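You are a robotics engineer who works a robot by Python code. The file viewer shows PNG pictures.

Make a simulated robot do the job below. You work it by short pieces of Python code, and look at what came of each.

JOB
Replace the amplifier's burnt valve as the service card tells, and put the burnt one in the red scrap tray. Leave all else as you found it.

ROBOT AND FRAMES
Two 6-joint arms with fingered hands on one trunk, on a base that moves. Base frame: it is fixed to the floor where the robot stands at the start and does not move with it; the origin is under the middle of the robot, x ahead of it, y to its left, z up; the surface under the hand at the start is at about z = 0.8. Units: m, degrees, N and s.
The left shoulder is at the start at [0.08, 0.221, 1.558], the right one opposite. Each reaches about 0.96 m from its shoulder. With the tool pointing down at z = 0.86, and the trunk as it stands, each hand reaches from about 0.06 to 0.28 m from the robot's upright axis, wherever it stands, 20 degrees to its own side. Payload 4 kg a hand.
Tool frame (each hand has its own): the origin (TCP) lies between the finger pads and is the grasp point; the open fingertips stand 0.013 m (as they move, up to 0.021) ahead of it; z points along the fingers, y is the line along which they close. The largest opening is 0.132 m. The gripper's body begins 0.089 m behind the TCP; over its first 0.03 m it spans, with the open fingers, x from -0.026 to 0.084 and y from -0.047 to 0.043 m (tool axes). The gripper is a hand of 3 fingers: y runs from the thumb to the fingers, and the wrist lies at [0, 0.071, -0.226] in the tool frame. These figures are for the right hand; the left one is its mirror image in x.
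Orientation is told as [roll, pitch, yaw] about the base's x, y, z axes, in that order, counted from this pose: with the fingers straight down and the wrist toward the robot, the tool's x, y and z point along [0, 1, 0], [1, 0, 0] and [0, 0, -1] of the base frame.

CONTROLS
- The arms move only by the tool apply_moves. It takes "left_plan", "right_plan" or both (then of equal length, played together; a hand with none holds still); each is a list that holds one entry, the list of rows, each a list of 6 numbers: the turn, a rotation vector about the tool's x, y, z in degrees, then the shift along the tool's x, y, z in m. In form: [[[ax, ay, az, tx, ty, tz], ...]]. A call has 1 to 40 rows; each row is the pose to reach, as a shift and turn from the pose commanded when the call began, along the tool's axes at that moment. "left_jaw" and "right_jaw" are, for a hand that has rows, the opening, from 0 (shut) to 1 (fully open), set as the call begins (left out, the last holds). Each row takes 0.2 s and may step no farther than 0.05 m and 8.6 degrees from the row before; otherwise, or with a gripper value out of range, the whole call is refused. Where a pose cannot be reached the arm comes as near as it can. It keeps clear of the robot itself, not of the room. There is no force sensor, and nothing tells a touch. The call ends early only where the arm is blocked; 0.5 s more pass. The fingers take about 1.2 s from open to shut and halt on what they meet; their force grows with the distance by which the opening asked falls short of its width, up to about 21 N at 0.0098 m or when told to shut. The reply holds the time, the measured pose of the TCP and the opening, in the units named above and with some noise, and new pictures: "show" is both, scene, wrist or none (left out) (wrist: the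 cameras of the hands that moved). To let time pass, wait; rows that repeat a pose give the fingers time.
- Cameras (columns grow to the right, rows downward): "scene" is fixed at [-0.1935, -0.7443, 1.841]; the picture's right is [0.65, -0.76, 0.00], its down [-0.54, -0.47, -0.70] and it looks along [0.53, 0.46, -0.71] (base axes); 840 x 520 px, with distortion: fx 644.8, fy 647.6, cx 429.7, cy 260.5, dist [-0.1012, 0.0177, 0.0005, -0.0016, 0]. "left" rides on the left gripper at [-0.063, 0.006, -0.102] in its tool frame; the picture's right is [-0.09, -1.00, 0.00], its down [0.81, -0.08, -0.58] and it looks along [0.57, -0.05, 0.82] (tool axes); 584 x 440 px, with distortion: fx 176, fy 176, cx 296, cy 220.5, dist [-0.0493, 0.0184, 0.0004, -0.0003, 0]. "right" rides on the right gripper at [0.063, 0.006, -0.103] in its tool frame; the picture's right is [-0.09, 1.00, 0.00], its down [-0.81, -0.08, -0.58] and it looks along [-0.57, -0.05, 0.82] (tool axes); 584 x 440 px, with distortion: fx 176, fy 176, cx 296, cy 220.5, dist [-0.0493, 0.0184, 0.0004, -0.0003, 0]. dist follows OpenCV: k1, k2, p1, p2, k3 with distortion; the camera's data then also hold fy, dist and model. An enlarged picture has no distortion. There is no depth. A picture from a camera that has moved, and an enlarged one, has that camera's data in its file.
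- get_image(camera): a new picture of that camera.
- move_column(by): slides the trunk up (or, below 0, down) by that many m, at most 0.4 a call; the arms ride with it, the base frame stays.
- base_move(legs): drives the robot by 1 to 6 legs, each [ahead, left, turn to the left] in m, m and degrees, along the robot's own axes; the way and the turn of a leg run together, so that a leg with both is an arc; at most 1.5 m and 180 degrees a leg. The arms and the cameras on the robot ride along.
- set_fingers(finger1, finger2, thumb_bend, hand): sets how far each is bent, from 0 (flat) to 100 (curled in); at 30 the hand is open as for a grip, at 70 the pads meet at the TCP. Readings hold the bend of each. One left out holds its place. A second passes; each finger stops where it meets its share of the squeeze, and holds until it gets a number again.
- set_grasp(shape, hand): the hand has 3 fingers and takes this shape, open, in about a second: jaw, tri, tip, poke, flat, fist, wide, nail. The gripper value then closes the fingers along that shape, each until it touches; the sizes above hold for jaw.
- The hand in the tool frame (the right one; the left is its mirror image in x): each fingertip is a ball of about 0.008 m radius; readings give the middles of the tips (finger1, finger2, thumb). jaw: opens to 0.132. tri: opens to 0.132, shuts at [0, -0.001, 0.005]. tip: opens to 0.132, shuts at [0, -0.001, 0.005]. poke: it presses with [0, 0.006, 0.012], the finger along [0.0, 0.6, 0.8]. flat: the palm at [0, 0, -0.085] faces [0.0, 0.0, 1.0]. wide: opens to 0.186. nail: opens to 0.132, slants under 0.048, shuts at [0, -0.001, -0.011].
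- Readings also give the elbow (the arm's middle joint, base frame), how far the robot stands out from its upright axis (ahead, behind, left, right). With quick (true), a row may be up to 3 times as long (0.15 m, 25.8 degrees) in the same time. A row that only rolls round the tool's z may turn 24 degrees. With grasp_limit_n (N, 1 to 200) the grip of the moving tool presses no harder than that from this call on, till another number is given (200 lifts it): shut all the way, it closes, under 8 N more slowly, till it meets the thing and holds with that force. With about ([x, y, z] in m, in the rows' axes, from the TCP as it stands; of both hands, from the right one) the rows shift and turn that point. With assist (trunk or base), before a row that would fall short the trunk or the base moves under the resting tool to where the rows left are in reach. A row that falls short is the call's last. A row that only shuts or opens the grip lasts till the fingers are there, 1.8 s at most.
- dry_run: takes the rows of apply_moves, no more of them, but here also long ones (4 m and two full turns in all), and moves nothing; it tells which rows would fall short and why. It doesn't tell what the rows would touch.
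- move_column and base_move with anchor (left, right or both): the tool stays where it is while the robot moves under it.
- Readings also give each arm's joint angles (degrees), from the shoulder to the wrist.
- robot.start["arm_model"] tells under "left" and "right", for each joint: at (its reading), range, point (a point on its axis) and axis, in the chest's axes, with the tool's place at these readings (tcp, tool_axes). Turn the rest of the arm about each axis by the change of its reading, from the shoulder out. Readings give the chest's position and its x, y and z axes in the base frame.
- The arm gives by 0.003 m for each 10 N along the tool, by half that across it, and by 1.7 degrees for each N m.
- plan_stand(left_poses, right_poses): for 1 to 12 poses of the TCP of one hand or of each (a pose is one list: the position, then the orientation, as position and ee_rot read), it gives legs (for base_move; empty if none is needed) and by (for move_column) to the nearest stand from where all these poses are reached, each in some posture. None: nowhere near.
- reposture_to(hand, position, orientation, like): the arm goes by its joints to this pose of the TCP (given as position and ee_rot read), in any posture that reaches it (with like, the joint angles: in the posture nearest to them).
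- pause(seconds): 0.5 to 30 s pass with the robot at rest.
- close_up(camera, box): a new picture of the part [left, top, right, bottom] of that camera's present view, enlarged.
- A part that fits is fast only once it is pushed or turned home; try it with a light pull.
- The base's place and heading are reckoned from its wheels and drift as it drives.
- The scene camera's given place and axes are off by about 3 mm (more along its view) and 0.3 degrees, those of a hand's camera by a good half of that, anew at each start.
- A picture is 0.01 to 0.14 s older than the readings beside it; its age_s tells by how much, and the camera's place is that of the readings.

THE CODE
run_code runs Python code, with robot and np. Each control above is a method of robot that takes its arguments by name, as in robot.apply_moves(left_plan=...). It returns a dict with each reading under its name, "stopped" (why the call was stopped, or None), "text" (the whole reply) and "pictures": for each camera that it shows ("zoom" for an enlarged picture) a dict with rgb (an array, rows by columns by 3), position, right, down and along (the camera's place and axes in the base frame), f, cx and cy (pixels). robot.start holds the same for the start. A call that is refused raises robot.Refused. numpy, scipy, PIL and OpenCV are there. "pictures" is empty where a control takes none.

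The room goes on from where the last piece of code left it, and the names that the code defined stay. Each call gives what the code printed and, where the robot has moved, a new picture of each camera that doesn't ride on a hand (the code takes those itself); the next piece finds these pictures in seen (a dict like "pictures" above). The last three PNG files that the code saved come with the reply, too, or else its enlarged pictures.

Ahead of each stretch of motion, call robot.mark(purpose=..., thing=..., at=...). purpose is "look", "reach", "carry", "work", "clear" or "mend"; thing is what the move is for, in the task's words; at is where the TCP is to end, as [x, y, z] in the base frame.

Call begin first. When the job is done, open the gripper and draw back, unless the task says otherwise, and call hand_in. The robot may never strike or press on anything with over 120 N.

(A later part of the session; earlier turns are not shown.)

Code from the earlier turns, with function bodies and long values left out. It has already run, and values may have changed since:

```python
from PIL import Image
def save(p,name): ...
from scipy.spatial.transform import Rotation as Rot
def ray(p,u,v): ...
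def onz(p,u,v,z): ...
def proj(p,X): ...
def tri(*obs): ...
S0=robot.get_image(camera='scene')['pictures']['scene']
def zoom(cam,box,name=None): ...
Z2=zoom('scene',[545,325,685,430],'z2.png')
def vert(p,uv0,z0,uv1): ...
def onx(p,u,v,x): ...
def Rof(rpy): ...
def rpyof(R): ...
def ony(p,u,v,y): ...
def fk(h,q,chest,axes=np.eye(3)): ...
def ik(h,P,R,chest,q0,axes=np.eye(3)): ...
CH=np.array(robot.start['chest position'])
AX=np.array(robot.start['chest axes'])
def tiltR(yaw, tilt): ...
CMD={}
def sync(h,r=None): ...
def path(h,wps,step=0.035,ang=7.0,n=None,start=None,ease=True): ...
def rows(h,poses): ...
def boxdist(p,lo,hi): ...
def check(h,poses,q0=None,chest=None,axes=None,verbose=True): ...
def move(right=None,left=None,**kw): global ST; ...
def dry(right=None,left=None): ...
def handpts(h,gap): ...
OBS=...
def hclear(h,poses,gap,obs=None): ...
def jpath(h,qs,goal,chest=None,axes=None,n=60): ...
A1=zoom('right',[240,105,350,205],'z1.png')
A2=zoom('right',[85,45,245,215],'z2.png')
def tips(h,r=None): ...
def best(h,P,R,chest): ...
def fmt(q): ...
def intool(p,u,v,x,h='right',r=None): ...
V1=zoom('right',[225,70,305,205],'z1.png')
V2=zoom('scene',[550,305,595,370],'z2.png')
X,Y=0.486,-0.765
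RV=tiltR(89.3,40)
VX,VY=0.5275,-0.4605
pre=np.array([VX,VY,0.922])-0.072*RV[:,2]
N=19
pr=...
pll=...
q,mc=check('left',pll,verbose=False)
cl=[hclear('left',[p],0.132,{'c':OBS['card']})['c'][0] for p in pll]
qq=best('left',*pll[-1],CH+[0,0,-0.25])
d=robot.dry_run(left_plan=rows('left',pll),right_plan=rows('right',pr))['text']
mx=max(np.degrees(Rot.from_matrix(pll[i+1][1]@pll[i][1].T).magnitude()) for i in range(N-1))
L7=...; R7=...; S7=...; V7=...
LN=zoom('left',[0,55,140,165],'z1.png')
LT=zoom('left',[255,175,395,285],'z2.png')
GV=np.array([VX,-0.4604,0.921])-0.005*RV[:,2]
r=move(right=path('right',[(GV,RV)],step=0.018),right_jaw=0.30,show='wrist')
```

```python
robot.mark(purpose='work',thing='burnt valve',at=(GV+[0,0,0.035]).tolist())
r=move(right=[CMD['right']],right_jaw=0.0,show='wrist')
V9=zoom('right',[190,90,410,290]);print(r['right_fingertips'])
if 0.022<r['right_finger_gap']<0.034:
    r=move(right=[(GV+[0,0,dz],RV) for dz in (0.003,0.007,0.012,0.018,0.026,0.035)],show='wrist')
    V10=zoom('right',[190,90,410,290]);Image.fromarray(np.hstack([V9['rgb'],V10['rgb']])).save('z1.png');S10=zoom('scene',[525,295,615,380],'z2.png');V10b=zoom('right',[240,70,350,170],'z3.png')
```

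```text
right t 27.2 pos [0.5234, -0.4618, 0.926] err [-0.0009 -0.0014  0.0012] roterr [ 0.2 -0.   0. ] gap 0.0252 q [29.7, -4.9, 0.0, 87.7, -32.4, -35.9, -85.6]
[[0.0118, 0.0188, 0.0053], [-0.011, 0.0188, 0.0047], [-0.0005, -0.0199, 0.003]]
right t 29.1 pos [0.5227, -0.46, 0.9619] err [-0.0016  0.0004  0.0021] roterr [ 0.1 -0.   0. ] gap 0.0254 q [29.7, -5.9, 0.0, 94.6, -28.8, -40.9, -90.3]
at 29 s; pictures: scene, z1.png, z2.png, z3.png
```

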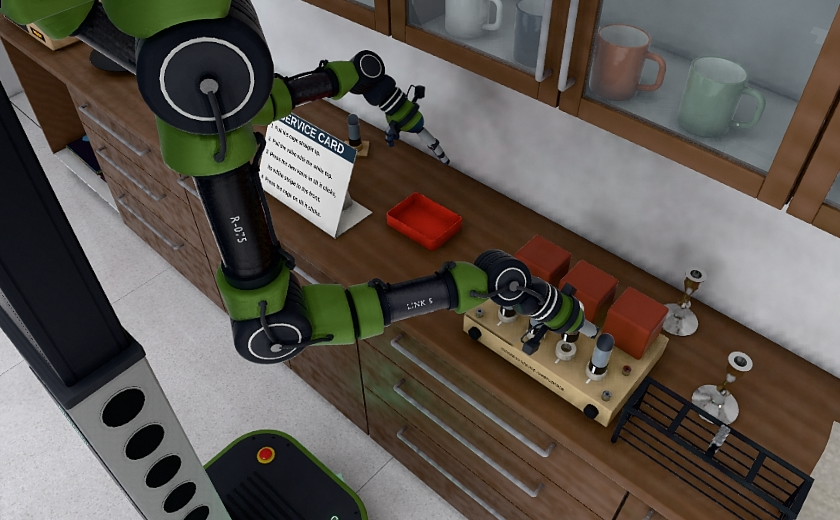

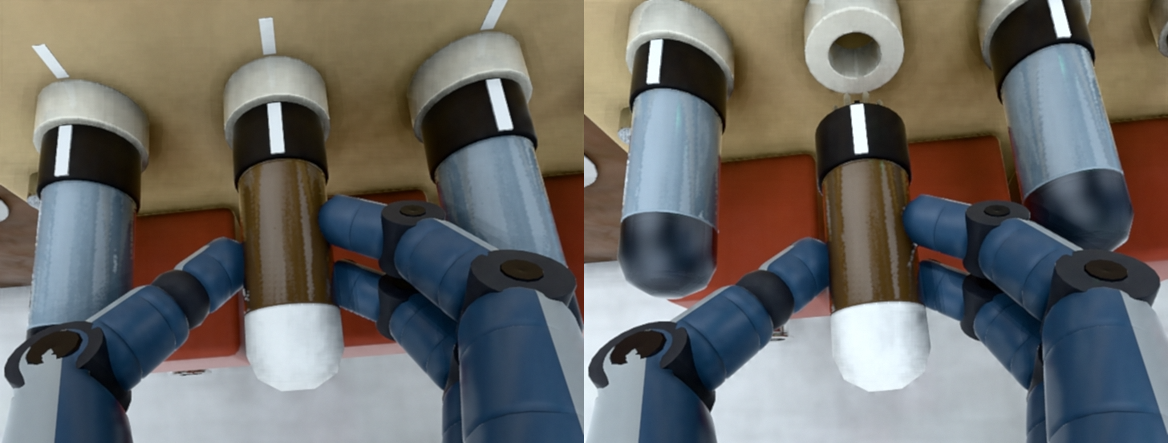

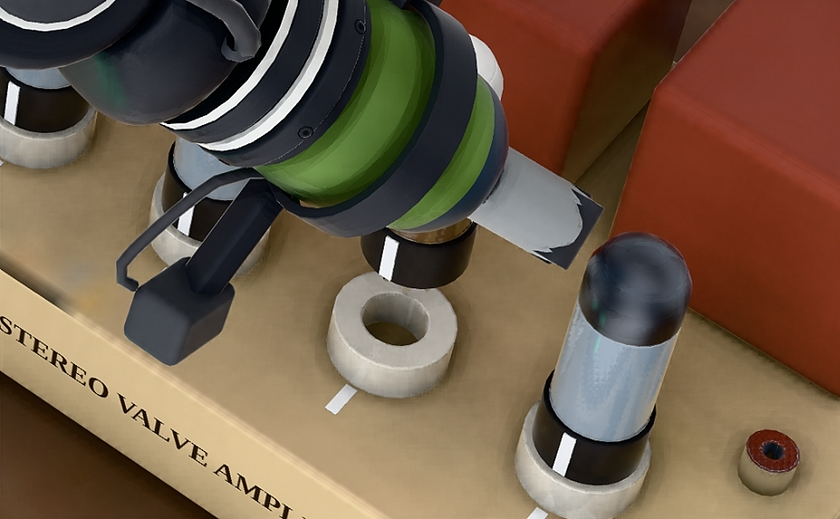

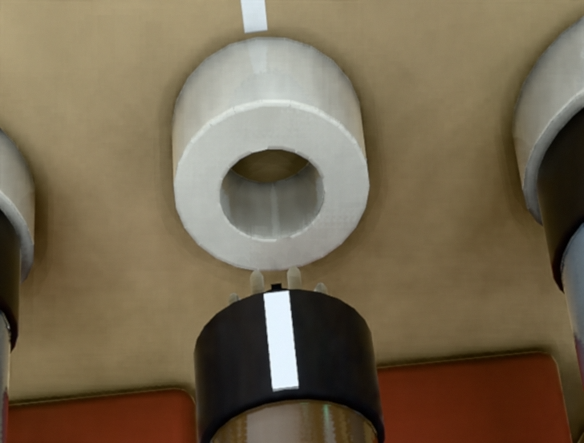

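```python
print('socket centre',tri((V10b,271,192),(S10,396,318)))
print('tray rim',[tri((LT,*a),(S0,*b)) for a,b in [((115,70),(421,196)),((502,131),(463,217)),((440,392),(432,238)),((77,352),(386,211))]])
print([onz(LT,*a,0.83) for a in [(115,70),(502,131),(440,392),(77,352)]])
print('holder',tri((LN,345,397),(S7,512,424)),[onz(LN,*a,0.81) for a in [(343,90),(508,297),(345,397)]])
for z in (0.825,0.83,0.835): print(z,onz(S7,422,324,z),onz(LN,296,228,z))
print('valve top',vert(S7,(422,324),0.83,(405,133)))
def layR(az,el):
    z=np.array([np.cos(np.radians(el))*np.cos(np.radians(az)),np.cos(np.radians(el))*np.sin(np.radians(az)),-np.sin(np.radians(el))])
    x=np.array([np.sin(np.radians(el))*np.cos(np.radians(az)),np.sin(np.radians(el))*np.sin(np.radians(az)),np.cos(np.radians(el))])
    return np.array([x,np.cross(z,x),z]).T
for dz in (-0.2,-0.25,-0.3):
    c=CH+[0,0,dz]
    print(dz,'now',fmt(best('right',*CMD['right'],c)),'tray',fmt(best('right',[0.665,0.0,0.828],layR(72,48),c)),'left now',fmt(best('left',*CMD['left'],c)),[ (y,fmt(best('left',[0.768,0.355,0.9],tiltR(y,0),c))) for y in (90,105,120,150,270)])
```

```text
socket centre (array([ 0.5294, -0.4595,  0.8689]), [0.0019188978637864238, 0.0019188978637863666])
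tray rim [(array([0.7226, 0.088 , 0.8147]), [0.007946902767412778, 0.00794690276741257]), (array([ 0.72  , -0.0563,  0.83  ]), [0.0008191870137026657, 0.0008191870137026222]), (array([ 0.6121, -0.0542,  0.8383]), [0.0004513484689794746, 0.0004513484689794843]), (array([0.6113, 0.0915, 0.8369]), [0.001550363836432706, 0.001550363836432656])]
[array([0.7186, 0.0941, 0.83  ]), array([ 0.7194, -0.0556,  0.83  ]), array([ 0.6082, -0.0595,  0.83  ]), array([0.6067, 0.0927, 0.83  ])]
holder (array([0.7284, 0.2848, 0.8595]), [0.02361129931447764, 0.02361129931447769]) [array([0.8226, 0.3596, 0.81  ]), array([0.7687, 0.3122, 0.81  ]), array([0.7253, 0.3673, 0.81  ])]
0.825 [0.7673 0.3546 0.825 ] [0.7758 0.3622 0.825 ]
0.83 [0.7626 0.3492 0.83  ] [0.7751 0.357  0.83  ]
0.835 [0.7578 0.3438 0.835 ] [0.7743 0.3519 0.835 ]
valve top (array([0.7626, 0.3492, 0.83  ]), array([0.7631, 0.3488, 0.9113]))
-0.2 now [29, -1, 123, -20, -72, -106] tray [-5, 43, 34, 48, -104, 8] left now [-7, 32, 84, 37, -85, 101] [(90, 'none'), (105, 'none'), (120, '[17, 63, 17, 41, -74, 94]'), (150, '[15, 48, 46, 30, -67, 130]'), (270, 'none')]
-0.25 now [29, 4, 128, -19, -80, -109] tray [-5, 39, 49, 51, -112, 17] left now [-7, 35, 88, 36, -91, 105] [(90, 'none'), (105, 'none'), (120, '[17, 58, 36, 39, -84, 103]'), (150, '[15, 49, 53, 28, -74, 134]'), (270, '[5, 62, 27, -40, -86, -94]')]
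-0.3 now [29, 9, 131, -19, -89, -112] tray none left now [-7, 38, 90, 37, -96, 109] [(90, 'none'), (105, '[17, 65, 30, 40, -95, 92]'), (120, '[17, 58, 43, 39, -91, 108]'), (150, '[15, 51, 58, 28, -80, 137]'), (270, '[5, 61, 37, -40, -93, -100]')]
at 29 s; pictures: none, as the robot has not moved
```

```python
for dz in (-0.18,-0.21,-0.24):
    c=CH+[0,0,dz]
    for az,el in ((72,48),(62,48),(62,42),(55,45)):
        R=layR(az,el);P=np.array([0.664,0.018,0.828])-0.012*np.array([np.cos(np.radians(az)),np.sin(np.radians(az)),0])
        print(dz,az,el,fmt(best('right',P,R,c)),fmt(best('right',P+[0,0,0.05],R,c)))
print(onz(S0,362,505,0.3),onz(S0,362,505,0.25),onz(S0,300,445,0.3))
```

```text
-0.18 72 48 [-6, 45, 26, 48, -100, 4] [-6, 39, 46, 51, -109, 15]
-0.18 62 48 [-6, 34, 46, 53, -98, 18] [-6, 32, 58, 54, -104, 26]
-0.18 62 42 [-5, 33, 45, 56, -97, 12] [-5, 31, 58, 58, -103, 21]
-0.18 55 45 [-6, 28, 55, 56, -93, 22] [-6, 27, 65, 57, -99, 30]
-0.21 72 48 [-6, 41, 40, 49, -106, 11] [-6, 38, 53, 52, -113, 20]
-0.21 62 48 [-6, 33, 54, 53, -102, 23] [-6, 32, 64, 55, -107, 30]
-0.21 62 42 [-5, 31, 54, 57, -101, 17] [-5, 30, 64, 59, -105, 25]
-0.21 55 45 [-6, 27, 61, 57, -97, 27] [-6, 27, 71, 58, -101, 34]
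-0.24 72 48 [-6, 39, 48, 51, -111, 17] none
-0.24 62 48 [-6, 32, 60, 55, -105, 27] [-6, 32, 69, 57, -110, 35]
-0.24 62 42 [-5, 30, 60, 58, -104, 22] [-5, 30, 69, 60, -108, 30]
-0.24 55 45 [-6, 27, 67, 57, -100, 31] [-6, 27, 75, 59, -104, 39]
[ 0.2075 -0.1762  0.3   ] [ 0.2205 -0.1577  0.25  ] [0.216  0.0635 0.3   ]
at 29 s; pictures: none, as the robot has not moved
```

```python
robot.mark(purpose='carry',thing='burnt valve',at=CMD['right'][0].tolist())
r=robot.move_column(by=-0.23,anchor='both');ST=r;print(r['text'])
for h in ('right','left'): print(h,np.array(r[h+'_position'])-CMD[h][0],np.degrees(Rot.from_matrix(Rof(r[h+'_ee_rot'])@CMD[h][1].T).as_rotvec()))
def cmd_from_dry(h):
    a={h+'_plan':[[[0,0,0,0,0,0]]]}
    return robot.dry_run(**a)['text']
print(cmd_from_dry('right'),tips('right'));print(cmd_from_dry('left'),tips('left'))
```

```text
time: 33.0
left_position: [0.7194, 0.0812, 0.9673]
left_ee_rot: [-22.1, 2.1, 94.6]
left_finger_gap: 0.1321
left_shape: jaw
left_bend: [30.0, 30.0, 30.0]
left_fingertips: [[-0.0117, 0.0735, 0.0054], [0.0125, 0.0743, 0.0047], [0.0007, -0.0747, 0.0044]]
left_joint angles: [-7.0, 32.8, 0.0, 87.7, 36.6, -89.2, 103.9]
left_elbow: [0.3115, 0.1927, 1.0347]
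right_position: [0.5244, -0.4608, 0.9634]
right_ee_rot: [-40.0, -0.5, 89.5]
right_finger_gap: 0.0258
right_shape: jaw
right_bend: [64.0, 64.0, 62.0]
right_fingertips: [[0.0114, 0.0186, 0.0052], [-0.0127, 0.019, 0.0036], [-0.0005, -0.0199, 0.003]]
right_joint angles: [29.6, 1.6, 0.0, 126.5, -18.9, -77.3, -108.5]
right_elbow: [0.1222, -0.2477, 0.9577]
trunk travel left (down, up): [-0.581, 0.259]
robot x, y, heading: [-0.0019, -0.0001, -0.3]
stands out: [0.755, 0.29, 0.3, 0.525]
chest position: [0.0039, -0.002, 1.3292]
chest axes: [[1.0, 0.0, -0.0027], [0.0, 1.0, 0.0007], [0.0027, -0.0007, 1.0]]
right [ 0.0001 -0.0004  0.0036] [ 0.05   -0.0026  0.0362]
left [-0.0006  0.0012  0.0023] [-0.2141 -0.1935 -0.0315]
every row is in reach
right fingertips at the last pose, as now bent (base frame): [[0.518, -0.442, 0.95], [0.535, -0.442, 0.966], [0.525, -0.481, 0.959]] [[ 0.5192 -0.4421  0.9523]
 [ 0.5366 -0.442   0.969 ]
 [ 0.5265 -0.4807  0.9612]]
every row is in reach
left fingertips at the last pose, as now bent (base frame): [[0.726, 0.156, 0.964], [0.704, 0.154, 0.955], [0.726, 0.007, 0.966]] [[0.7263 0.1554 0.964 ]
 [0.7037 0.1541 0.9555]
 [0.7264 0.0067 0.9657]]
at 33 s; pictures: scene
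```

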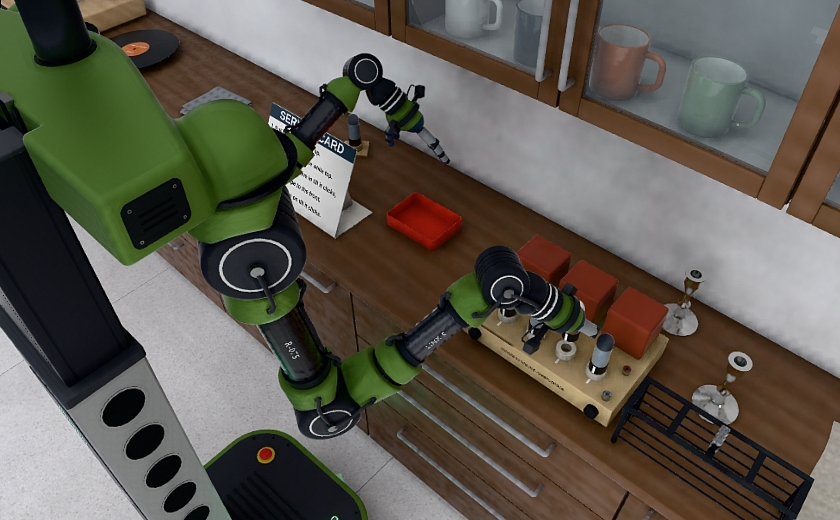

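```python
import re,ast
def drytips(h,row):
    t=robot.dry_run(**{h+'_plan':[[list(map(float,row))]]})['text']
    m=re.search(h+r' fingertips at the last pose.*?: (\[\[.*?\]\])',t);return np.array(ast.literal_eval(m.group(1)))
def resync(h):
    cols=[(drytips(h,np.r_[0,0,0,e*1.5]).mean(0)-drytips(h,np.r_[0,0,0,-e*1.5]).mean(0))/3 for e in np.eye(3)]
    R=Rot.from_matrix(np.array(cols).T).as_matrix()
    rng=np.random.default_rng(0);est=[]
    for i in range(4):
        s=rng.uniform(-0.01,0.01,3)
        a=drytips(h,np.r_[0,0,0,s]).mean(0)
        est.append(a-R@(s+np.array(ST[h+'_fingertips']).mean(0)))
    P=np.mean(est,0)
    print(h,'resync dP',P-CMD[h][0],'dR',np.degrees(Rot.from_matrix(R@CMD[h][1].T).as_rotvec()))
    CMD[h]=(P,R)
resync('right');resync('left')
OB3={'v1':([0.512,-0.338,0.8],[0.545,-0.305,0.966]),'v2':([0.512,-0.407,0.8],[0.545,-0.375,0.966]),'v4':([0.510,-0.546,0.8],[0.543,-0.513,0.966]),'trafo':OBS['trafo'],'chassis':([0.47,-0.6,0.8],[0.695,-0.253,0.87]),'tray':([0.61,-0.056,0.8],[0.718,0.092,0.836]),'card':OBS['card'],'wall':OBS['wall']}
vdir=RV.T@np.array([0,0,-1.]);vc=np.array([0,0,0.005])
def vclear(poses,vdir,vc,obs,lo=-0.03,hi=0.055):
    return {k:min((round(min(boxdist(P+R@(vc+s*vdir),*b)-0.017 for s in np.linspace(lo,hi,6)),3),i) for i,(P,R) in enumerate(poses)) for k,b in obs.items()}
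RL=layR(68,46);ad=np.array([np.cos(np.radians(68)),np.sin(np.radians(68)),0])
print('valve dir in tray',RL@vdir)
PT=np.array([0.668,0.018,0.829])-0.014*ad
c=np.array(ST['chest position'])
above=(PT+[0,0,0.06]-0.012*ad,layR(64,44))
qa,e=ik('right',*above,c,[-6,32,0,65,55,-108,30],AX);print(qa,e)
qb,e=ik('right',np.array([0.485,-0.44,1.0]),RV,c,ST['right_joint angles'],AX);print(qb,e)
qm=(qa+qb)/2+[0,-4,0,6,0,4,0]
pr=jpath('right',[qb,qm,qa],above)
check('right',pr);print(hclear('right',pr,0.026,OB3));print(vclear(pr,vdir,vc,OB3))
```

```text
right resync dP [-0.0013 -0.0002  0.001 ] dR [ 0.004  -0.0012 -0.0102]
left resync dP [-0.0006  0.0014  0.0021] dR [-0.0697 -0.162  -0.0171]
valve dir in tray [ 0.3653  0.925  -0.1046]
[  -3.979    31.8106    0.       67.011    58.8533 -111.0842   29.0686] 1.0448831603285469e-10
[  29.1823   -0.4186    0.      136.3294  -18.973   -84.9312 -110.8122] 8.944683173753394e-12
0 [ 0.509 -0.453  0.977] [  29.    1.  130.  -20.  -80. -109.] err 0.0000 wrist [ 0.365 -0.382  1.15 ] cab 0.199
1 [ 0.494 -0.444  0.993] [  29.    0.  134.  -20.  -83. -110.] err 0.0000 wrist [ 0.35  -0.372  1.166] cab 0.199
2 [ 0.492 -0.427  0.991] [  28.   -0.  135.  -18.  -87. -108.] err 0.0000 wrist [ 0.349 -0.366  1.169] cab 0.197
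3 [ 0.508 -0.41   0.986] [  27.    1.  133.  -16.  -88. -104.] err 0.0000 wrist [ 0.36  -0.364  1.165] cab 0.192
4 [ 0.525 -0.392  0.983] [ 25.   1. 131. -13. -89. -99.] err 0.0000 wrist [ 0.371 -0.362  1.16 ] cab 0.187
5 [ 0.542 -0.375  0.981] [ 24.   2. 129. -10. -89. -94.] err 0.0000 wrist [ 0.383 -0.36   1.155] cab 0.180
6 [ 0.559 -0.357  0.979] [ 23.   3. 127.  -7. -90. -88.] err 0.0000 wrist [ 0.395 -0.357  1.15 ] cab 0.173
7 [ 0.575 -0.338  0.978] [ 22.   4. 125.  -4. -90. -82.] err 0.0000 wrist [ 0.408 -0.354  1.145] cab 0.166
8 [ 0.591 -0.32   0.977] [ 20.   5. 123.  -0. -91. -76.] err 0.0000 wrist [ 0.421 -0.35   1.139] cab 0.160
9 [ 0.606 -0.302  0.977] [ 19.   6. 120.   3. -91. -70.] err 0.0000 wrist [ 0.434 -0.346  1.133] cab 0.154
10 [ 0.62  -0.284  0.976] [ 18.   7. 118.   7. -91. -64.] err 0.0000 wrist [ 0.448 -0.341  1.127] cab 0.149
11 [ 0.634 -0.266  0.974] [ 16.   8. 115.  10. -92. -58.] err 0.0000 wrist [ 0.461 -0.335  1.121] cab 0.146
12 [ 0.646 -0.249  0.972] [ 15.  10. 112.  14. -92. -52.] err 0.0000 wrist [ 0.475 -0.329  1.114] cab 0.143
13 [ 0.657 -0.231  0.968] [ 14.  11. 109.  17. -93. -45.] err 0.0000 wrist [ 0.489 -0.322  1.108] cab 0.141
14 [ 0.666 -0.214  0.963] [ 12.  12. 107.  21. -94. -39.] err 0.0000 wrist [ 0.503 -0.314  1.102] cab 0.141
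15 [ 0.674 -0.196  0.957] [ 11.  13. 104.  24. -95. -33.] err 0.0000 wrist [ 0.517 -0.306  1.096] cab 0.141
16 [ 0.68  -0.179  0.951] [  9.  15. 101.  27. -96. -27.] err 0.0000 wrist [ 0.531 -0.297  1.09 ] cab 0.142
17 [ 0.686 -0.162  0.943] [  8.  16.  98.  31. -98. -22.] err 0.0000 wrist [ 0.544 -0.288  1.084] cab 0.145
18 [ 0.689 -0.145  0.936] [  7.  18.  95.  34. -99. -16.] err 0.0000 wrist [ 0.557 -0.279  1.079] cab 0.148
19 [ 0.692 -0.128  0.929] [   5.   19.   91.   37. -100.  -11.] err 0.0000 wrist [ 0.57  -0.269  1.074] cab 0.151
20 [ 0.692 -0.112  0.921] [   4.   21.   88.   40. -101.   -5.] err 0.0000 wrist [ 0.581 -0.259  1.07 ] cab 0.155
21 [ 0.692 -0.096  0.915] [   3.   22.   85.   43. -103.   -0.] err 0.0000 wrist [ 0.593 -0.249  1.065] cab 0.160
22 [ 0.69  -0.081  0.909] [   2.   24.   83.   45. -104.    5.] err 0.0000 wrist [ 0.603 -0.239  1.062] cab 0.163
23 [ 0.686 -0.066  0.903] [   1.   25.   80.   48. -105.    9.] err 0.0000 wrist [ 0.613 -0.229  1.058] cab 0.167
24 [ 0.682 -0.052  0.899] [  -0.   27.   77.   50. -107.   14.] err 0.0000 wrist [ 0.622 -0.219  1.055] cab 0.170
25 [ 0.677 -0.039  0.895] [  -1.   28.   74.   53. -108.   18.] err 0.0000 wrist [ 0.63  -0.209  1.052] cab 0.173
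26 [ 0.671 -0.027  0.892] [  -2.   29.   72.   55. -109.   22.] err 0.0000 wrist [ 0.638 -0.2    1.05 ] cab 0.175
27 [ 0.665 -0.016  0.89 ] [  -3.   31.   69.   57. -110.   26.] err 0.0000 wrist [ 0.645 -0.191  1.048] cab 0.177
28 [ 0.658 -0.006  0.889] [  -4.   32.   67.   59. -111.   29.] err 0.0000 wrist [ 0.651 -0.183  1.046] cab 0.179
{'v1': (np.float64(-0.002), 10), 'v2': (np.float64(-0.005), 5), 'v4': (np.float64(0.028), 0), 'trafo': (np.float64(-0.013), 10), 'chassis': (np.float64(0.054), 14), 'tray': (np.float64(0.032), 28), 'card': (np.float64(0.129), 28), 'wall': (np.float64(0.153), 20)}
{'v1': (0.001, 5), 'v2': (-0.017, 3), 'v4': (0.042, 0), 'trafo': (-0.017, 7), 'chassis': (0.031, 0), 'tray': (0.029, 28), 'card': (0.108, 28), 'wall': (0.141, 20)}
at 33 s; pictures: scene
```

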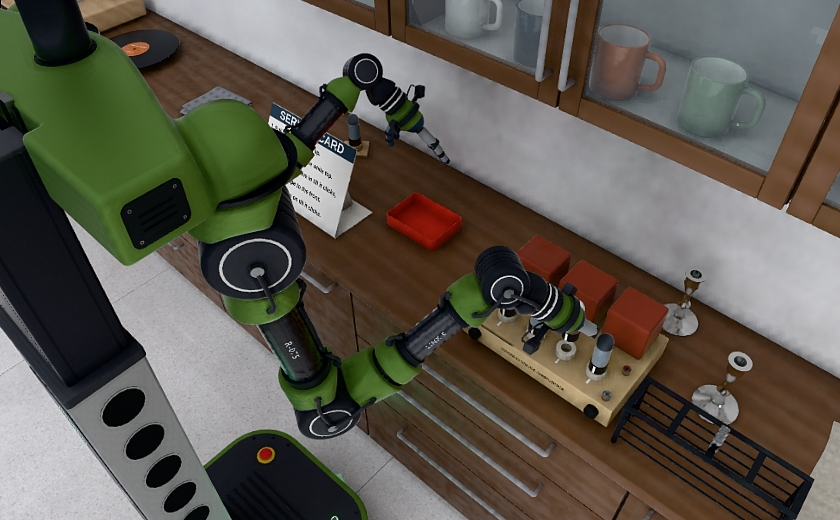

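```python
qb,e=ik('right',np.array([0.518,-0.458,1.025]),RV,c,ST['right_joint angles'],AX)
qb2=qb*0.85+qa*0.15
P_,R_,_=fk('right',qb2,c,AX);qb2,e=ik('right',np.array([0.545,-0.40,1.055]),R_,c,qb2,AX)
qm=(qa+qb)/2;P_,R_,_=fk('right',qm,c,AX);qm,e=ik('right',np.array([0.64,-0.215,1.025]),R_,c,qm,AX);print(qb,qb2,qm)
pr=jpath('right',[qb,qb2,qm,qa],above)
pr+=path('right',[(PT+[0,0,0.02],RL),(PT+[0,0,0.004],RL)],step=0.016,start=above,ease=False)
check('right',pr);print(hclear('right',pr,0.026,OB3));print(vclear(pr,vdir,vc,OB3))
HX,HY=0.772,0.357
LP=(np.array([HX-0.006,HY+0.002,0.958]),tiltR(135,3))
pll=path('left',[([0.745,0.2,0.98],tiltR(113,13)),([0.762,0.32,0.975],tiltR(130,5)),LP],n=16)
check('left',pll);print(hclear('left',pll,0.05,{k:OBS[k] for k in ('card','wall')}|{'nv':([HX-.016,HY-.016,0.8],[HX+.016,HY+.016,0.922])}))
print(len(pr));dry(right=pr,left=pll+[pll[-1]]*(len(pr)-len(pll)))
```

```text
[  29.1188    7.6079    0.      131.9439  -18.9534  -88.3884 -111.9571] [  29.6055   12.414     0.      131.6632   -3.7236 -102.0284  -95.4318] [  13.1081   16.7218    0.      114.5706   21.3334 -111.2252  -37.4515]
0 [ 0.523 -0.46   0.983] [  29.    4.  128.  -19.  -80. -110.] err 0.0000 wrist [ 0.378 -0.389  1.155] cab 0.184
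1 [ 0.522 -0.459  1.006] [  29.    6.  130.  -19.  -84. -111.] err 0.0000 wrist [ 0.377 -0.387  1.178] cab 0.170
2 [ 0.521 -0.454  1.025] [  29.    8.  131.  -19.  -90. -111.] err 0.0000 wrist [ 0.378 -0.387  1.201] cab 0.155
3 [ 0.526 -0.442  1.03 ] [  29.   10.  131.  -16.  -94. -108.] err 0.0000 wrist [ 0.381 -0.389  1.21 ] cab 0.148
4 [ 0.533 -0.427  1.037] [  29.   11.  131.  -12.  -97. -104.] err 0.0000 wrist [ 0.382 -0.391  1.215] cab 0.143
5 [ 0.54  -0.413  1.044] [  29.   12.  131.   -8. -100. -100.] err 0.0000 wrist [ 0.383 -0.393  1.22 ] cab 0.140
6 [ 0.548 -0.399  1.053] [  29.   12.  131.   -4. -102.  -95.] err 0.0000 wrist [ 0.385 -0.394  1.224] cab 0.136
7 [ 0.557 -0.384  1.061] [  29.   13.  131.   -0. -104.  -89.] err 0.0000 wrist [ 0.389 -0.394  1.227] cab 0.131
8 [ 0.568 -0.366  1.064] [  28.   14.  130.    3. -105.  -83.] err 0.0000 wrist [ 0.398 -0.39   1.226] cab 0.124
9 [ 0.581 -0.344  1.063] [  26.   14.  128.    6. -107.  -76.] err 0.0000 wrist [ 0.41  -0.383  1.222] cab 0.117
10 [ 0.593 -0.32   1.059] [  24.   15.  126.    8. -108.  -69.] err 0.0000 wrist [ 0.425 -0.374  1.216] cab 0.109
11 [ 0.606 -0.296  1.053] [  21.   15.  124.   11. -109.  -62.] err 0.0000 wrist [ 0.441 -0.362  1.208] cab 0.103
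12 [ 0.617 -0.27   1.044] [  18.   15.  121.   14. -110.  -54.] err 0.0000 wrist [ 0.457 -0.349  1.199] cab 0.094
13 [ 0.628 -0.245  1.035] [  16.   16.  118.   17. -111.  -47.] err 0.0000 wrist [ 0.474 -0.335  1.19 ] cab 0.086
14 [ 0.638 -0.221  1.026] [  14.   17.  115.   20. -111.  -40.] err 0.0000 wrist [ 0.49  -0.322  1.18 ] cab 0.081
15 [ 0.648 -0.2    1.018] [  12.   17.  112.   24. -111.  -32.] err 0.0000 wrist [ 0.506 -0.311  1.171] cab 0.079
16 [ 0.657 -0.18   1.009] [  10.   18.  109.   27. -111.  -26.] err 0.0000 wrist [ 0.522 -0.3    1.161] cab 0.079
17 [ 0.664 -0.161  0.999] [   8.   19.  105.   30. -111.  -19.] err 0.0000 wrist [ 0.537 -0.289  1.152] cab 0.082
18 [ 0.67  -0.142  0.987] [   7.   21.  102.   34. -111.  -13.] err 0.0000 wrist [ 0.552 -0.277  1.141] cab 0.087
19 [ 0.674 -0.124  0.975] [   5.   22.   98.   37. -111.   -7.] err 0.0000 wrist [ 0.567 -0.266  1.131] cab 0.095
20 [ 0.677 -0.107  0.963] [   4.   23.   94.   40. -111.   -2.] err 0.0000 wrist [ 0.58  -0.255  1.12 ] cab 0.105
21 [ 0.678 -0.091  0.952] [   2.   24.   90.   43. -111.    3.] err 0.0000 wrist [ 0.593 -0.245  1.11 ] cab 0.115
22 [ 0.678 -0.076  0.94 ] [   1.   25.   87.   45. -111.    8.] err 0.0000 wrist [ 0.604 -0.234  1.1  ] cab 0.125
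23 [ 0.677 -0.062  0.929] [   0.   26.   83.   48. -111.   12.] err 0.0000 wrist [ 0.615 -0.224  1.09 ] cab 0.135
24 [ 0.674 -0.049  0.92 ] [  -1.   28.   80.   50. -111.   16.] err 0.0000 wrist [ 0.624 -0.215  1.08 ] cab 0.145
25 [ 0.671 -0.037  0.91 ] [  -2.   29.   76.   53. -111.   20.] err 0.0000 wrist [ 0.632 -0.206  1.071] cab 0.154
26 [ 0.667 -0.026  0.902] [  -3.   30.   73.   55. -111.   23.] err 0.0000 wrist [ 0.639 -0.198  1.062] cab 0.163
27 [ 0.663 -0.015  0.895] [  -3.   31.   70.   57. -111.   26.] err 0.0000 wrist [ 0.645 -0.19   1.054] cab 0.171
28 [ 0.658 -0.006  0.889] [  -4.   32.   67.   59. -111.   29.] err 0.0000 wrist [ 0.651 -0.183  1.046] cab 0.179
29 [ 0.661 -0.     0.875] [  -5.   33.   63.   57. -110.   26.] err 0.0000 wrist [ 0.658 -0.175  1.034] cab 0.191
30 [0.662 0.004 0.862] [  -5.   35.   58.   56. -110.   23.] err 0.0000 wrist [ 0.665 -0.17   1.022] cab 0.203
31 [0.663 0.005 0.847] [  -5.   36.   54.   54. -109.   20.] err 0.0000 wrist [ 0.67  -0.167  1.01 ] cab 0.215
32 [0.663 0.005 0.833] [  -5.   37.   50.   54. -107.   18.] err 0.0000 wrist [ 0.67  -0.167  0.995] cab 0.225
{'v1': (np.float64(0.053), 13), 'v2': (np.float64(0.021), 0), 'v4': (np.float64(0.025), 0), 'trafo': (np.float64(0.031), 14), 'chassis': (np.float64(0.092), 0), 'tray': (np.float64(-0.01), 32), 'card': (np.float64(0.118), 31), 'wall': (np.float64(0.166), 21)}
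{'v1': (0.035, 6), 'v2': (-0.001, 4), 'v4': (0.035, 0), 'trafo': (0.027, 5), 'chassis': (0.037, 0), 'tray': (-0.017, 32), 'card': (0.1, 31), 'wall': (0.157, 22)}
0 [0.723 0.094 0.969] [ -6.  34.  86.  37. -89. 105.] err 0.0000 wrist [0.633 0.164 1.177] cab 0.048
1 [0.726 0.109 0.972] [ -4.  35.  85.  37. -89. 106.] err 0.0000 wrist [0.638 0.178 1.18 ] cab 0.045
2 [0.73  0.125 0.974] [ -3.  36.  84.  37. -90. 108.] err 0.0000 wrist [0.644 0.193 1.184] cab 0.041
3 [0.734 0.142 0.976] [ -1.  37.  83.  38. -90. 109.] err 0.0000 wrist [0.649 0.209 1.187] cab 0.038
4 [0.738 0.161 0.978] [  1.  38.  81.  38. -90. 111.] err 0.0000 wrist [0.655 0.227 1.19 ] cab 0.035
5 [0.741 0.18  0.98 ] [  3.  39.  80.  38. -90. 112.] err 0.0000 wrist [0.661 0.246 1.192] cab 0.033
6 [0.745 0.2   0.98 ] [  4.  40.  78.  39. -90. 114.] err 0.0000 wrist [0.667 0.265 1.194] cab 0.031
7 [0.748 0.221 0.98 ] [  6.  41.  76.  38. -89. 115.] err 0.0000 wrist [0.673 0.284 1.195] cab 0.030
8 [0.752 0.242 0.979] [  8.  43.  74.  38. -89. 116.] err 0.0000 wrist [0.678 0.303 1.196] cab 0.029
9 [0.755 0.262 0.979] [ 10.  44.  71.  38. -89. 118.] err 0.0000 wrist [0.683 0.321 1.196] cab 0.029
10 [0.757 0.282 0.978] [ 11.  45.  69.  37. -88. 119.] err 0.0000 wrist [0.688 0.34  1.196] cab 0.029
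11 [0.76  0.301 0.977] [ 13.  47.  66.  37. -87. 120.] err 0.0000 wrist [0.693 0.357 1.196] cab 0.029
12 [0.762 0.318 0.975] [ 14.  48.  63.  37. -87. 120.] err 0.0000 wrist [0.697 0.372 1.196] cab 0.029
13 [0.763 0.333 0.972] [ 15.  49.  61.  36. -86. 121.] err 0.0000 wrist [0.7   0.386 1.193] cab 0.032
14 [0.765 0.347 0.965] [ 16.  50.  58.  36. -84. 120.] err 0.0000 wrist [0.702 0.398 1.187] cab 0.038
15 [0.766 0.359 0.958] [ 17.  51.  55.  36. -83. 120.] err 0.0000 wrist [0.704 0.409 1.181] cab 0.044
{'card': (np.float64(0.063), 0), 'wall': (np.float64(0.019), 15), 'nv': (np.float64(0.024), 15)}
33
every row is in reach
left fingertips at the last pose, as now bent (base frame): [[0.722, 0.42, 0.95], [0.705, 0.403, 0.95], [0.819, 0.306, 0.957]]
right fingertips at the last pose, as now bent (base frame): [[0.684, 0.01, 0.838], [0.679, -0.007, 0.822], [0.645, 0.015, 0.831]]
at 33 s; pictures: scene
```

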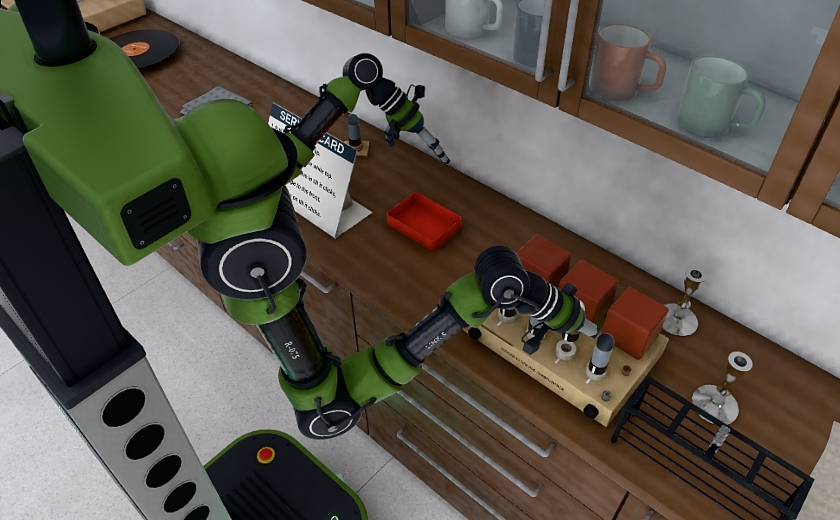

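```python
qb,e=ik('right',np.array([0.519,-0.459,1.045]),RV,c,ST['right_joint angles'],AX)
P_,R_,_=fk('right',qb2,c,AX);qb2,e=ik('right',np.array([0.548,-0.40,1.07]),R_,c,qb2,AX)
pr=jpath('right',[qb,qb2,qm,qa],above)
pr+=path('right',[(PT+[0,0,0.032],RL)],step=0.016,start=above,ease=False)
q,mc=check('right',pr,verbose=False);a=hclear('right',pr,0.026,OB3);b=vclear(pr,vdir,vc,OB3);print(mc,a,b)
LP=(np.array([HX-0.003,HY+0.002,0.956]),tiltR(138,0))
pll=path('left',[([0.745,0.2,0.968],tiltR(114,12)),([0.763,0.32,0.968],tiltR(132,3)),LP],n=17)
q,ml=check('left',pll,verbose=False);print(q,ml)
pll=pll+[pll[-1]]*(len(pr)-len(pll))
d=robot.dry_run(left_plan=rows('left',pll),right_plan=rows('right',pr))['text'];print(d)
if 'every row' in d and min(v[0] for k,v in b.items() if k!='tray')>0.012:
    robot.mark(purpose='carry',thing='burnt valve to the red scrap tray (left hand reaches for the new valve)',at=pr[-1][0].tolist())
    r=move(right=pr,left=pll,left_jaw=0.38,show='wrist')
    R11=r['pictures']['right'];L11=r['pictures']['left'];Image.fromarray(np.hstack([L11['rgb'],R11['rgb']])).save('r.png')
    N11=zoom('left',[245,105,355,215],'z1.png');S11=zoom('scene',[375,170,485,260],'z2.png')
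```

```text
0.08037519890174047 {'v1': (np.float64(0.05), 16), 'v2': (np.float64(0.022), 0), 'v4': (np.float64(0.024), 0), 'trafo': (np.float64(0.032), 14), 'chassis': (np.float64(0.093), 0), 'tray': (np.float64(0.004), 30), 'card': (np.float64(0.118), 30), 'wall': (np.float64(0.168), 30)} {'v1': (0.047, 7), 'v2': (0.018, 4), 'v4': (0.033, 1), 'trafo': (0.037, 5), 'chassis': (0.037, 0), 'tray': (-0.001, 30), 'card': (0.1, 30), 'wall': (0.161, 22)}
[ 16.37    53.4231   0.      50.2978  33.6115 -81.6691 123.3162] 0.03425832863630546
every row is in reach
left fingertips at the last pose, as now bent (base frame): [[0.722, 0.417, 0.951], [0.705, 0.4, 0.951], [0.824, 0.309, 0.952]]
right fingertips at the last pose, as now bent (base frame): [[0.684, 0.01, 0.866], [0.679, -0.007, 0.85], [0.645, 0.015, 0.859]]
right t 40.4 pos [0.6629, 0.0054, 0.8609] err [ 0.0001  0.0004 -0.0001] roterr [-0.1 -0.1 -0.1] gap 0.0258 q [-5.3, 34.6, 0.0, 59.2, 55.2, -111.1, 23.6]
left t 40.4 pos [0.7684, 0.3584, 0.9543] err [-0.0006 -0.0006 -0.0017] roterr [-0.2 -0.1 -0. ] gap 0.0497 q [16.4, 51.9, 0.0, 53.7, 33.7, -83.0, 124.3]
at 40 s; pictures: scene, r.png, z1.png, z2.png
```

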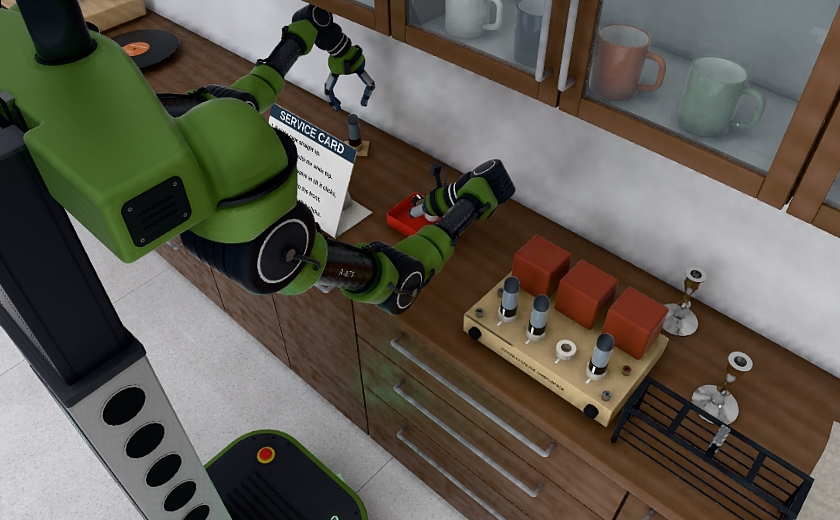

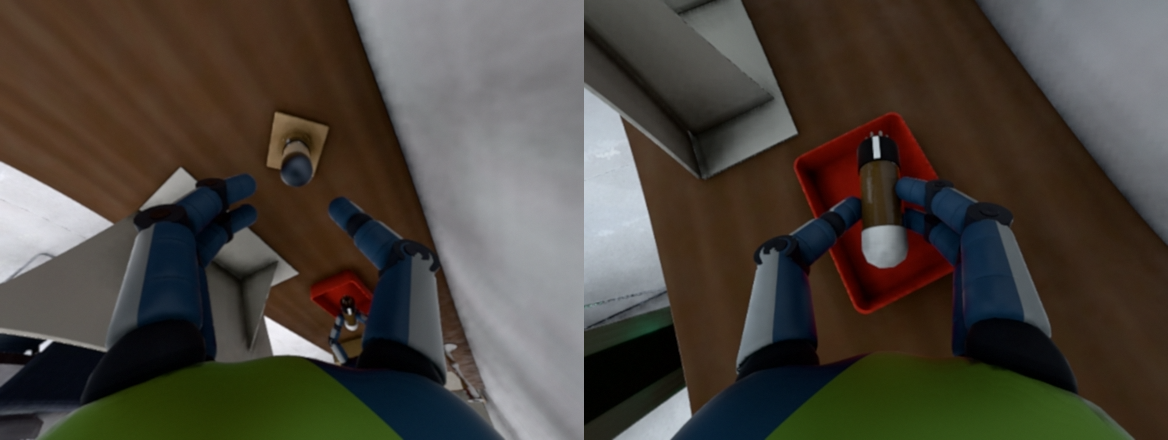

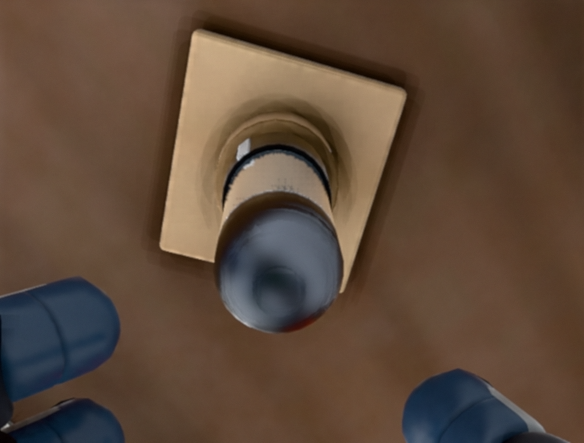

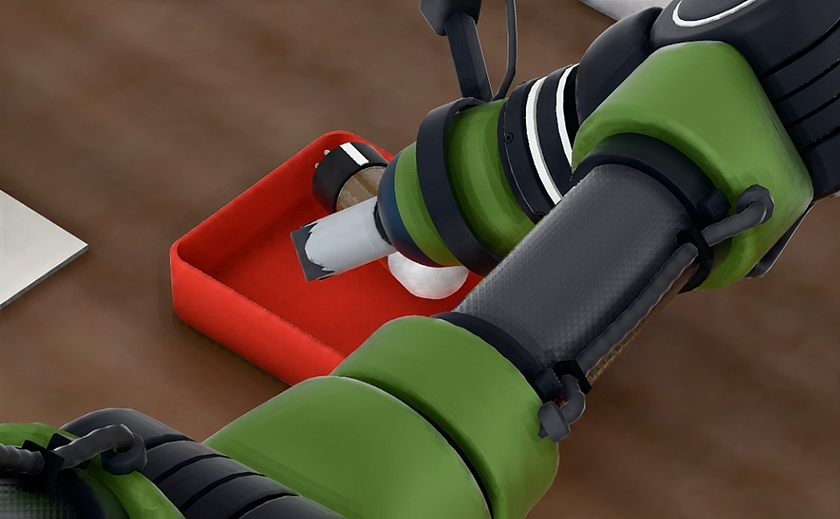

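```python
print('tray rim by right cam',[onz(R11,u-584,v,0.835) for u,v in [(793,162),(898,111),(862,316)]])
P,R=np.array(ST['right_position']),Rof(ST['right_ee_rot'])
print('valve ends',P+R@(vc+0.064*vdir),P+R@(vc-0.043*vdir),proj(R11,[P+R@(vc+0.064*vdir),P+R@(vc-0.043*vdir)]))
print('pins',onz(R11,878-584,133,0.857),'top',onz(R11,884-584,268,0.864))
print('plate',[onz(N11,*a,0.81) for a in [(194,29),(407,89),(160,248)]], [onz(LN,*a,0.81) for a in [(343,90),(508,297),(345,397)]])
N11b=zoom('left',[272,125,322,190],'z1.png')
print('dome',tri((N11,279,272),(S7,406,143)))
```

```text
tray rim by right cam [array([0.6129, 0.0884, 0.835 ]), array([0.7212, 0.0888, 0.835 ]), array([ 0.6149, -0.0582,  0.835 ])]
valve ends [0.6877 0.0678 0.8505] [ 0.6484 -0.0311  0.8619] [[289.9376 133.477 ]
 [299.8077 269.559 ]]
pins [0.6892 0.0622 0.857 ] top [ 0.6492 -0.0301  0.864 ]
plate [array([0.7795, 0.4156, 0.81  ]), array([0.8231, 0.3632, 0.81  ]), array([0.7264, 0.3722, 0.81  ])] [array([0.8226, 0.3596, 0.81  ]), array([0.7687, 0.3122, 0.81  ]), array([0.7253, 0.3673, 0.81  ])]
dome (array([0.7742, 0.3636, 0.8952]), [0.0014029900006417822, 0.0014029900006416742])
at 40 s; pictures: z1.png
```

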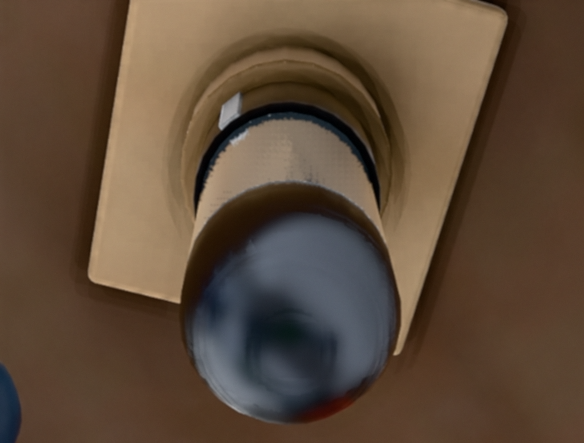

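```python
RL2=layR(68,44.5);PT2=np.array([0.665,0.009,0.828])
robot.mark(purpose='carry',thing='burnt valve',at=PT2.tolist())
r=move(right=path('right',[(PT2+[0,0,0.008],RL2)],step=0.012,ease=False)+[(PT2+[0,0,0.003],RL2),(PT2,RL2)])
robot.mark(purpose='clear',thing='burnt valve',at=PT2.tolist())
r=move(right=[CMD['right']],right_jaw=0.29,show='wrist')
R12=r['pictures']['right'];zoom('right',[170,60,430,330],'z1.png');zoom('scene',[375,170,485,260],'z2.png')
for z in (0.842,0.846):
    s=onz(N11b,228,122,z);l=onz(N11b,195,195,z);rr=onz(N11b,381,205,z);t=onz(N11b,288,104,z)
    def circ(a,b,c_):
        A=2*np.array([b[:2]-a[:2],c_[:2]-a[:2]]);B=np.array([b[:2]@b[:2]-a[:2]@a[:2],c_[:2]@c_[:2]-a[:2]@a[:2]]);m=np.linalg.solve(A,B);return m,np.linalg.norm(m-a[:2])
    m,rad=circ(l,rr,t);print(z,m,rad,np.degrees(np.arctan2(*(s[:2]-m)[::-1])),np.linalg.norm(s[:2]-m))
```

```text
right t 41.7 pos [0.6662, 0.0095, 0.8287] err [0.0012 0.0005 0.0007] roterr [-0.1 -0.1 -0. ] gap 0.0259 q [-5.3, 35.9, 0.0, 50.8, 54.4, -106.7, 16.8]
right t 42.9 pos [0.6645, 0.0087, 0.8284] err [-0.0005 -0.0003  0.0004] roterr [-0.1 -0.1 -0. ] gap 0.0391 q [-5.3, 35.9, 0.0, 50.8, 54.3, -106.6, 16.8]
0.842 [0.7741 0.366 ] 0.01647103423949072 90.28756842028227 0.017057211213614
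0.846 [0.7747 0.3669] 0.016164738856143532 90.28756842029021 0.016740015282163487
at 43 s; pictures: scene, z1.png, z2.png
```

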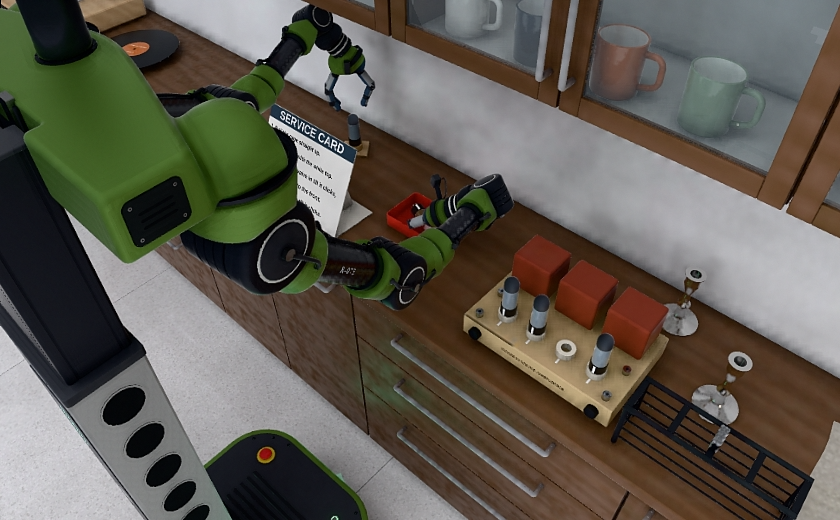

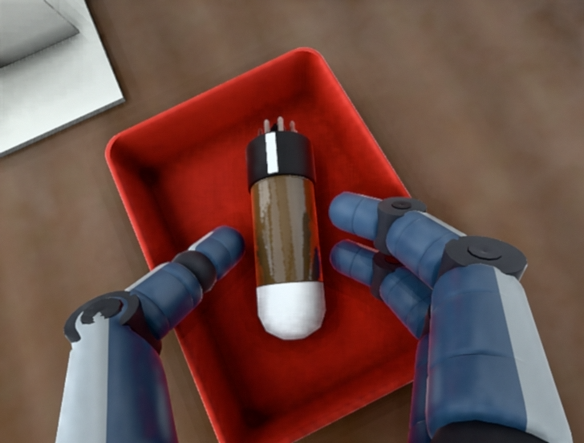

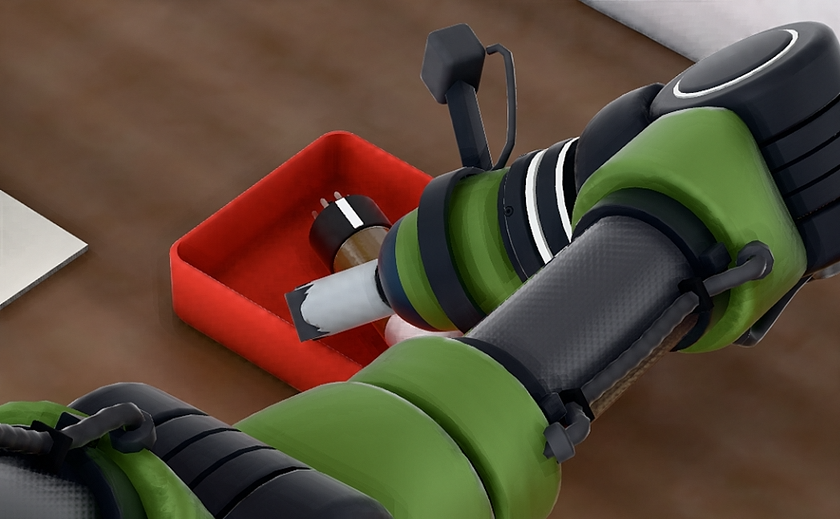

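```python
HX,HY=0.7745,0.367
print('trafo front bottom',onz(Z2,528,170,0.853),vert(Z2,(528,170),0.853,(585,10)))
for y in (110,115,120,125): print(y,fmt(best('left',[HX,HY,0.88],tiltR(y,0),c)),fmt(best('left',[HX,HY,0.92],tiltR(y,0),c)))
cam=np.array(S0['position'])
def los(X,by,dz):
    d=np.array(X)-cam;d/=np.linalg.norm(d);o=[]
    for C,rad in (([0.08,-0.25+by,1.558+dz],0.1),([0.06,-0.22+by,1.66+dz],0.09)):
        v=np.array(C)-cam;o.append(np.linalg.norm(v-d*(v@d))-rad)
    return round(min(o),3)
for by in (-0.2,-0.25,-0.3):
  for dz in (-0.05,-0.1,-0.15,-0.23):
    cc=CH+[0,by,dz]
    print(by,dz,'L',fmt(best('left',[0.5275,-0.46,0.93],tiltR(210,0),cc)),fmt(best('left',[0.5275,-0.46,1.05],tiltR(210,0),cc)),'R',fmt(best('right',[0.527,-0.426,1.11],tiltR(89.3,30),cc)),fmt(best('right',[0.486,-0.765,0.935],tiltR(89.3,30),cc)),'los',los([0.5275,-0.46,0.87],by,dz),los([0.49,-0.28,0.87],by,dz))
```

```text
trafo front bottom [ 0.6037 -0.576   0.853 ] (array([ 0.6037, -0.576 ,  0.853 ]), array([ 0.6033, -0.5741,  0.9509]))
110 none none
115 none none
120 none [18, 64, 24, 40, -80, 98]
125 none [17, 60, 31, 39, -80, 104]
-0.2 -0.05 L none [-53, 47, 49, -40, -90, -99] R [-11, 1, 125, -46, -101, -87] [43, 3, 93, -16, -50, -116] los 0.089 0.022
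-0.2 -0.1 L [-53, 50, 31, -41, -79, -89] [-53, 48, 56, -40, -96, -104] R [-11, 6, 130, -48, -108, -94] [43, 3, 100, -15, -58, -118] los 0.079 0.003
-0.2 -0.15 L [-53, 47, 45, -40, -87, -97] [-53, 49, 61, -41, -101, -108] R [-11, 12, 133, -50, -114, -101] [43, 5, 107, -14, -66, -121] los 0.074 -0.009
-0.2 -0.23 L [-53, 48, 57, -40, -97, -105] [-53, 54, 65, -42, -108, -114] R none [43, 9, 116, -13, -79, -124] los 0.077 -0.004
-0.25 -0.05 L [-50, 41, 40, -41, -77, -91] [-50, 38, 64, -39, -93, -105] R [-19, 3, 123, -49, -106, -82] [37, -2, 98, -21, -52, -109] los 0.041 -0.022
-0.25 -0.1 L [-50, 38, 53, -40, -85, -98] [-50, 40, 70, -40, -99, -110] R [-19, 7, 128, -52, -112, -89] [37, -2, 106, -19, -60, -112] los 0.03 -0.044
-0.25 -0.15 L [-50, 38, 61, -39, -91, -103] [-50, 42, 74, -41, -104, -114] R none [37, 0, 113, -18, -68, -115] los 0.027 -0.051
-0.25 -0.23 L [-50, 40, 71, -40, -100, -111] [-50, 48, 78, -43, -111, -121] R none [37, 5, 121, -17, -81, -120] los 0.037 -0.026
-0.3 -0.05 L [-47, 31, 56, -40, -80, -98] [-47, 32, 76, -39, -95, -111] R [-26, 5, 120, -52, -110, -78] [30, -6, 102, -26, -55, -101] los -0.007 -0.06
-0.3 -0.1 L [-47, 30, 66, -39, -87, -104] [-47, 34, 81, -40, -101, -115] R [-26, 10, 124, -55, -115, -85] [30, -6, 110, -24, -62, -106] los -0.018 -0.09
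-0.3 -0.15 L [-47, 31, 73, -39, -93, -109] [-47, 37, 84, -41, -106, -120] R none [30, -4, 117, -23, -70, -109] los -0.018 -0.074
-0.3 -0.23 L [-47, 34, 82, -40, -102, -116] [-47, 43, 88, -43, -113, -127] R none [30, 1, 126, -21, -83, -115] los 0.004 -0.046
at 43 s; pictures: none, as the robot has not moved
```

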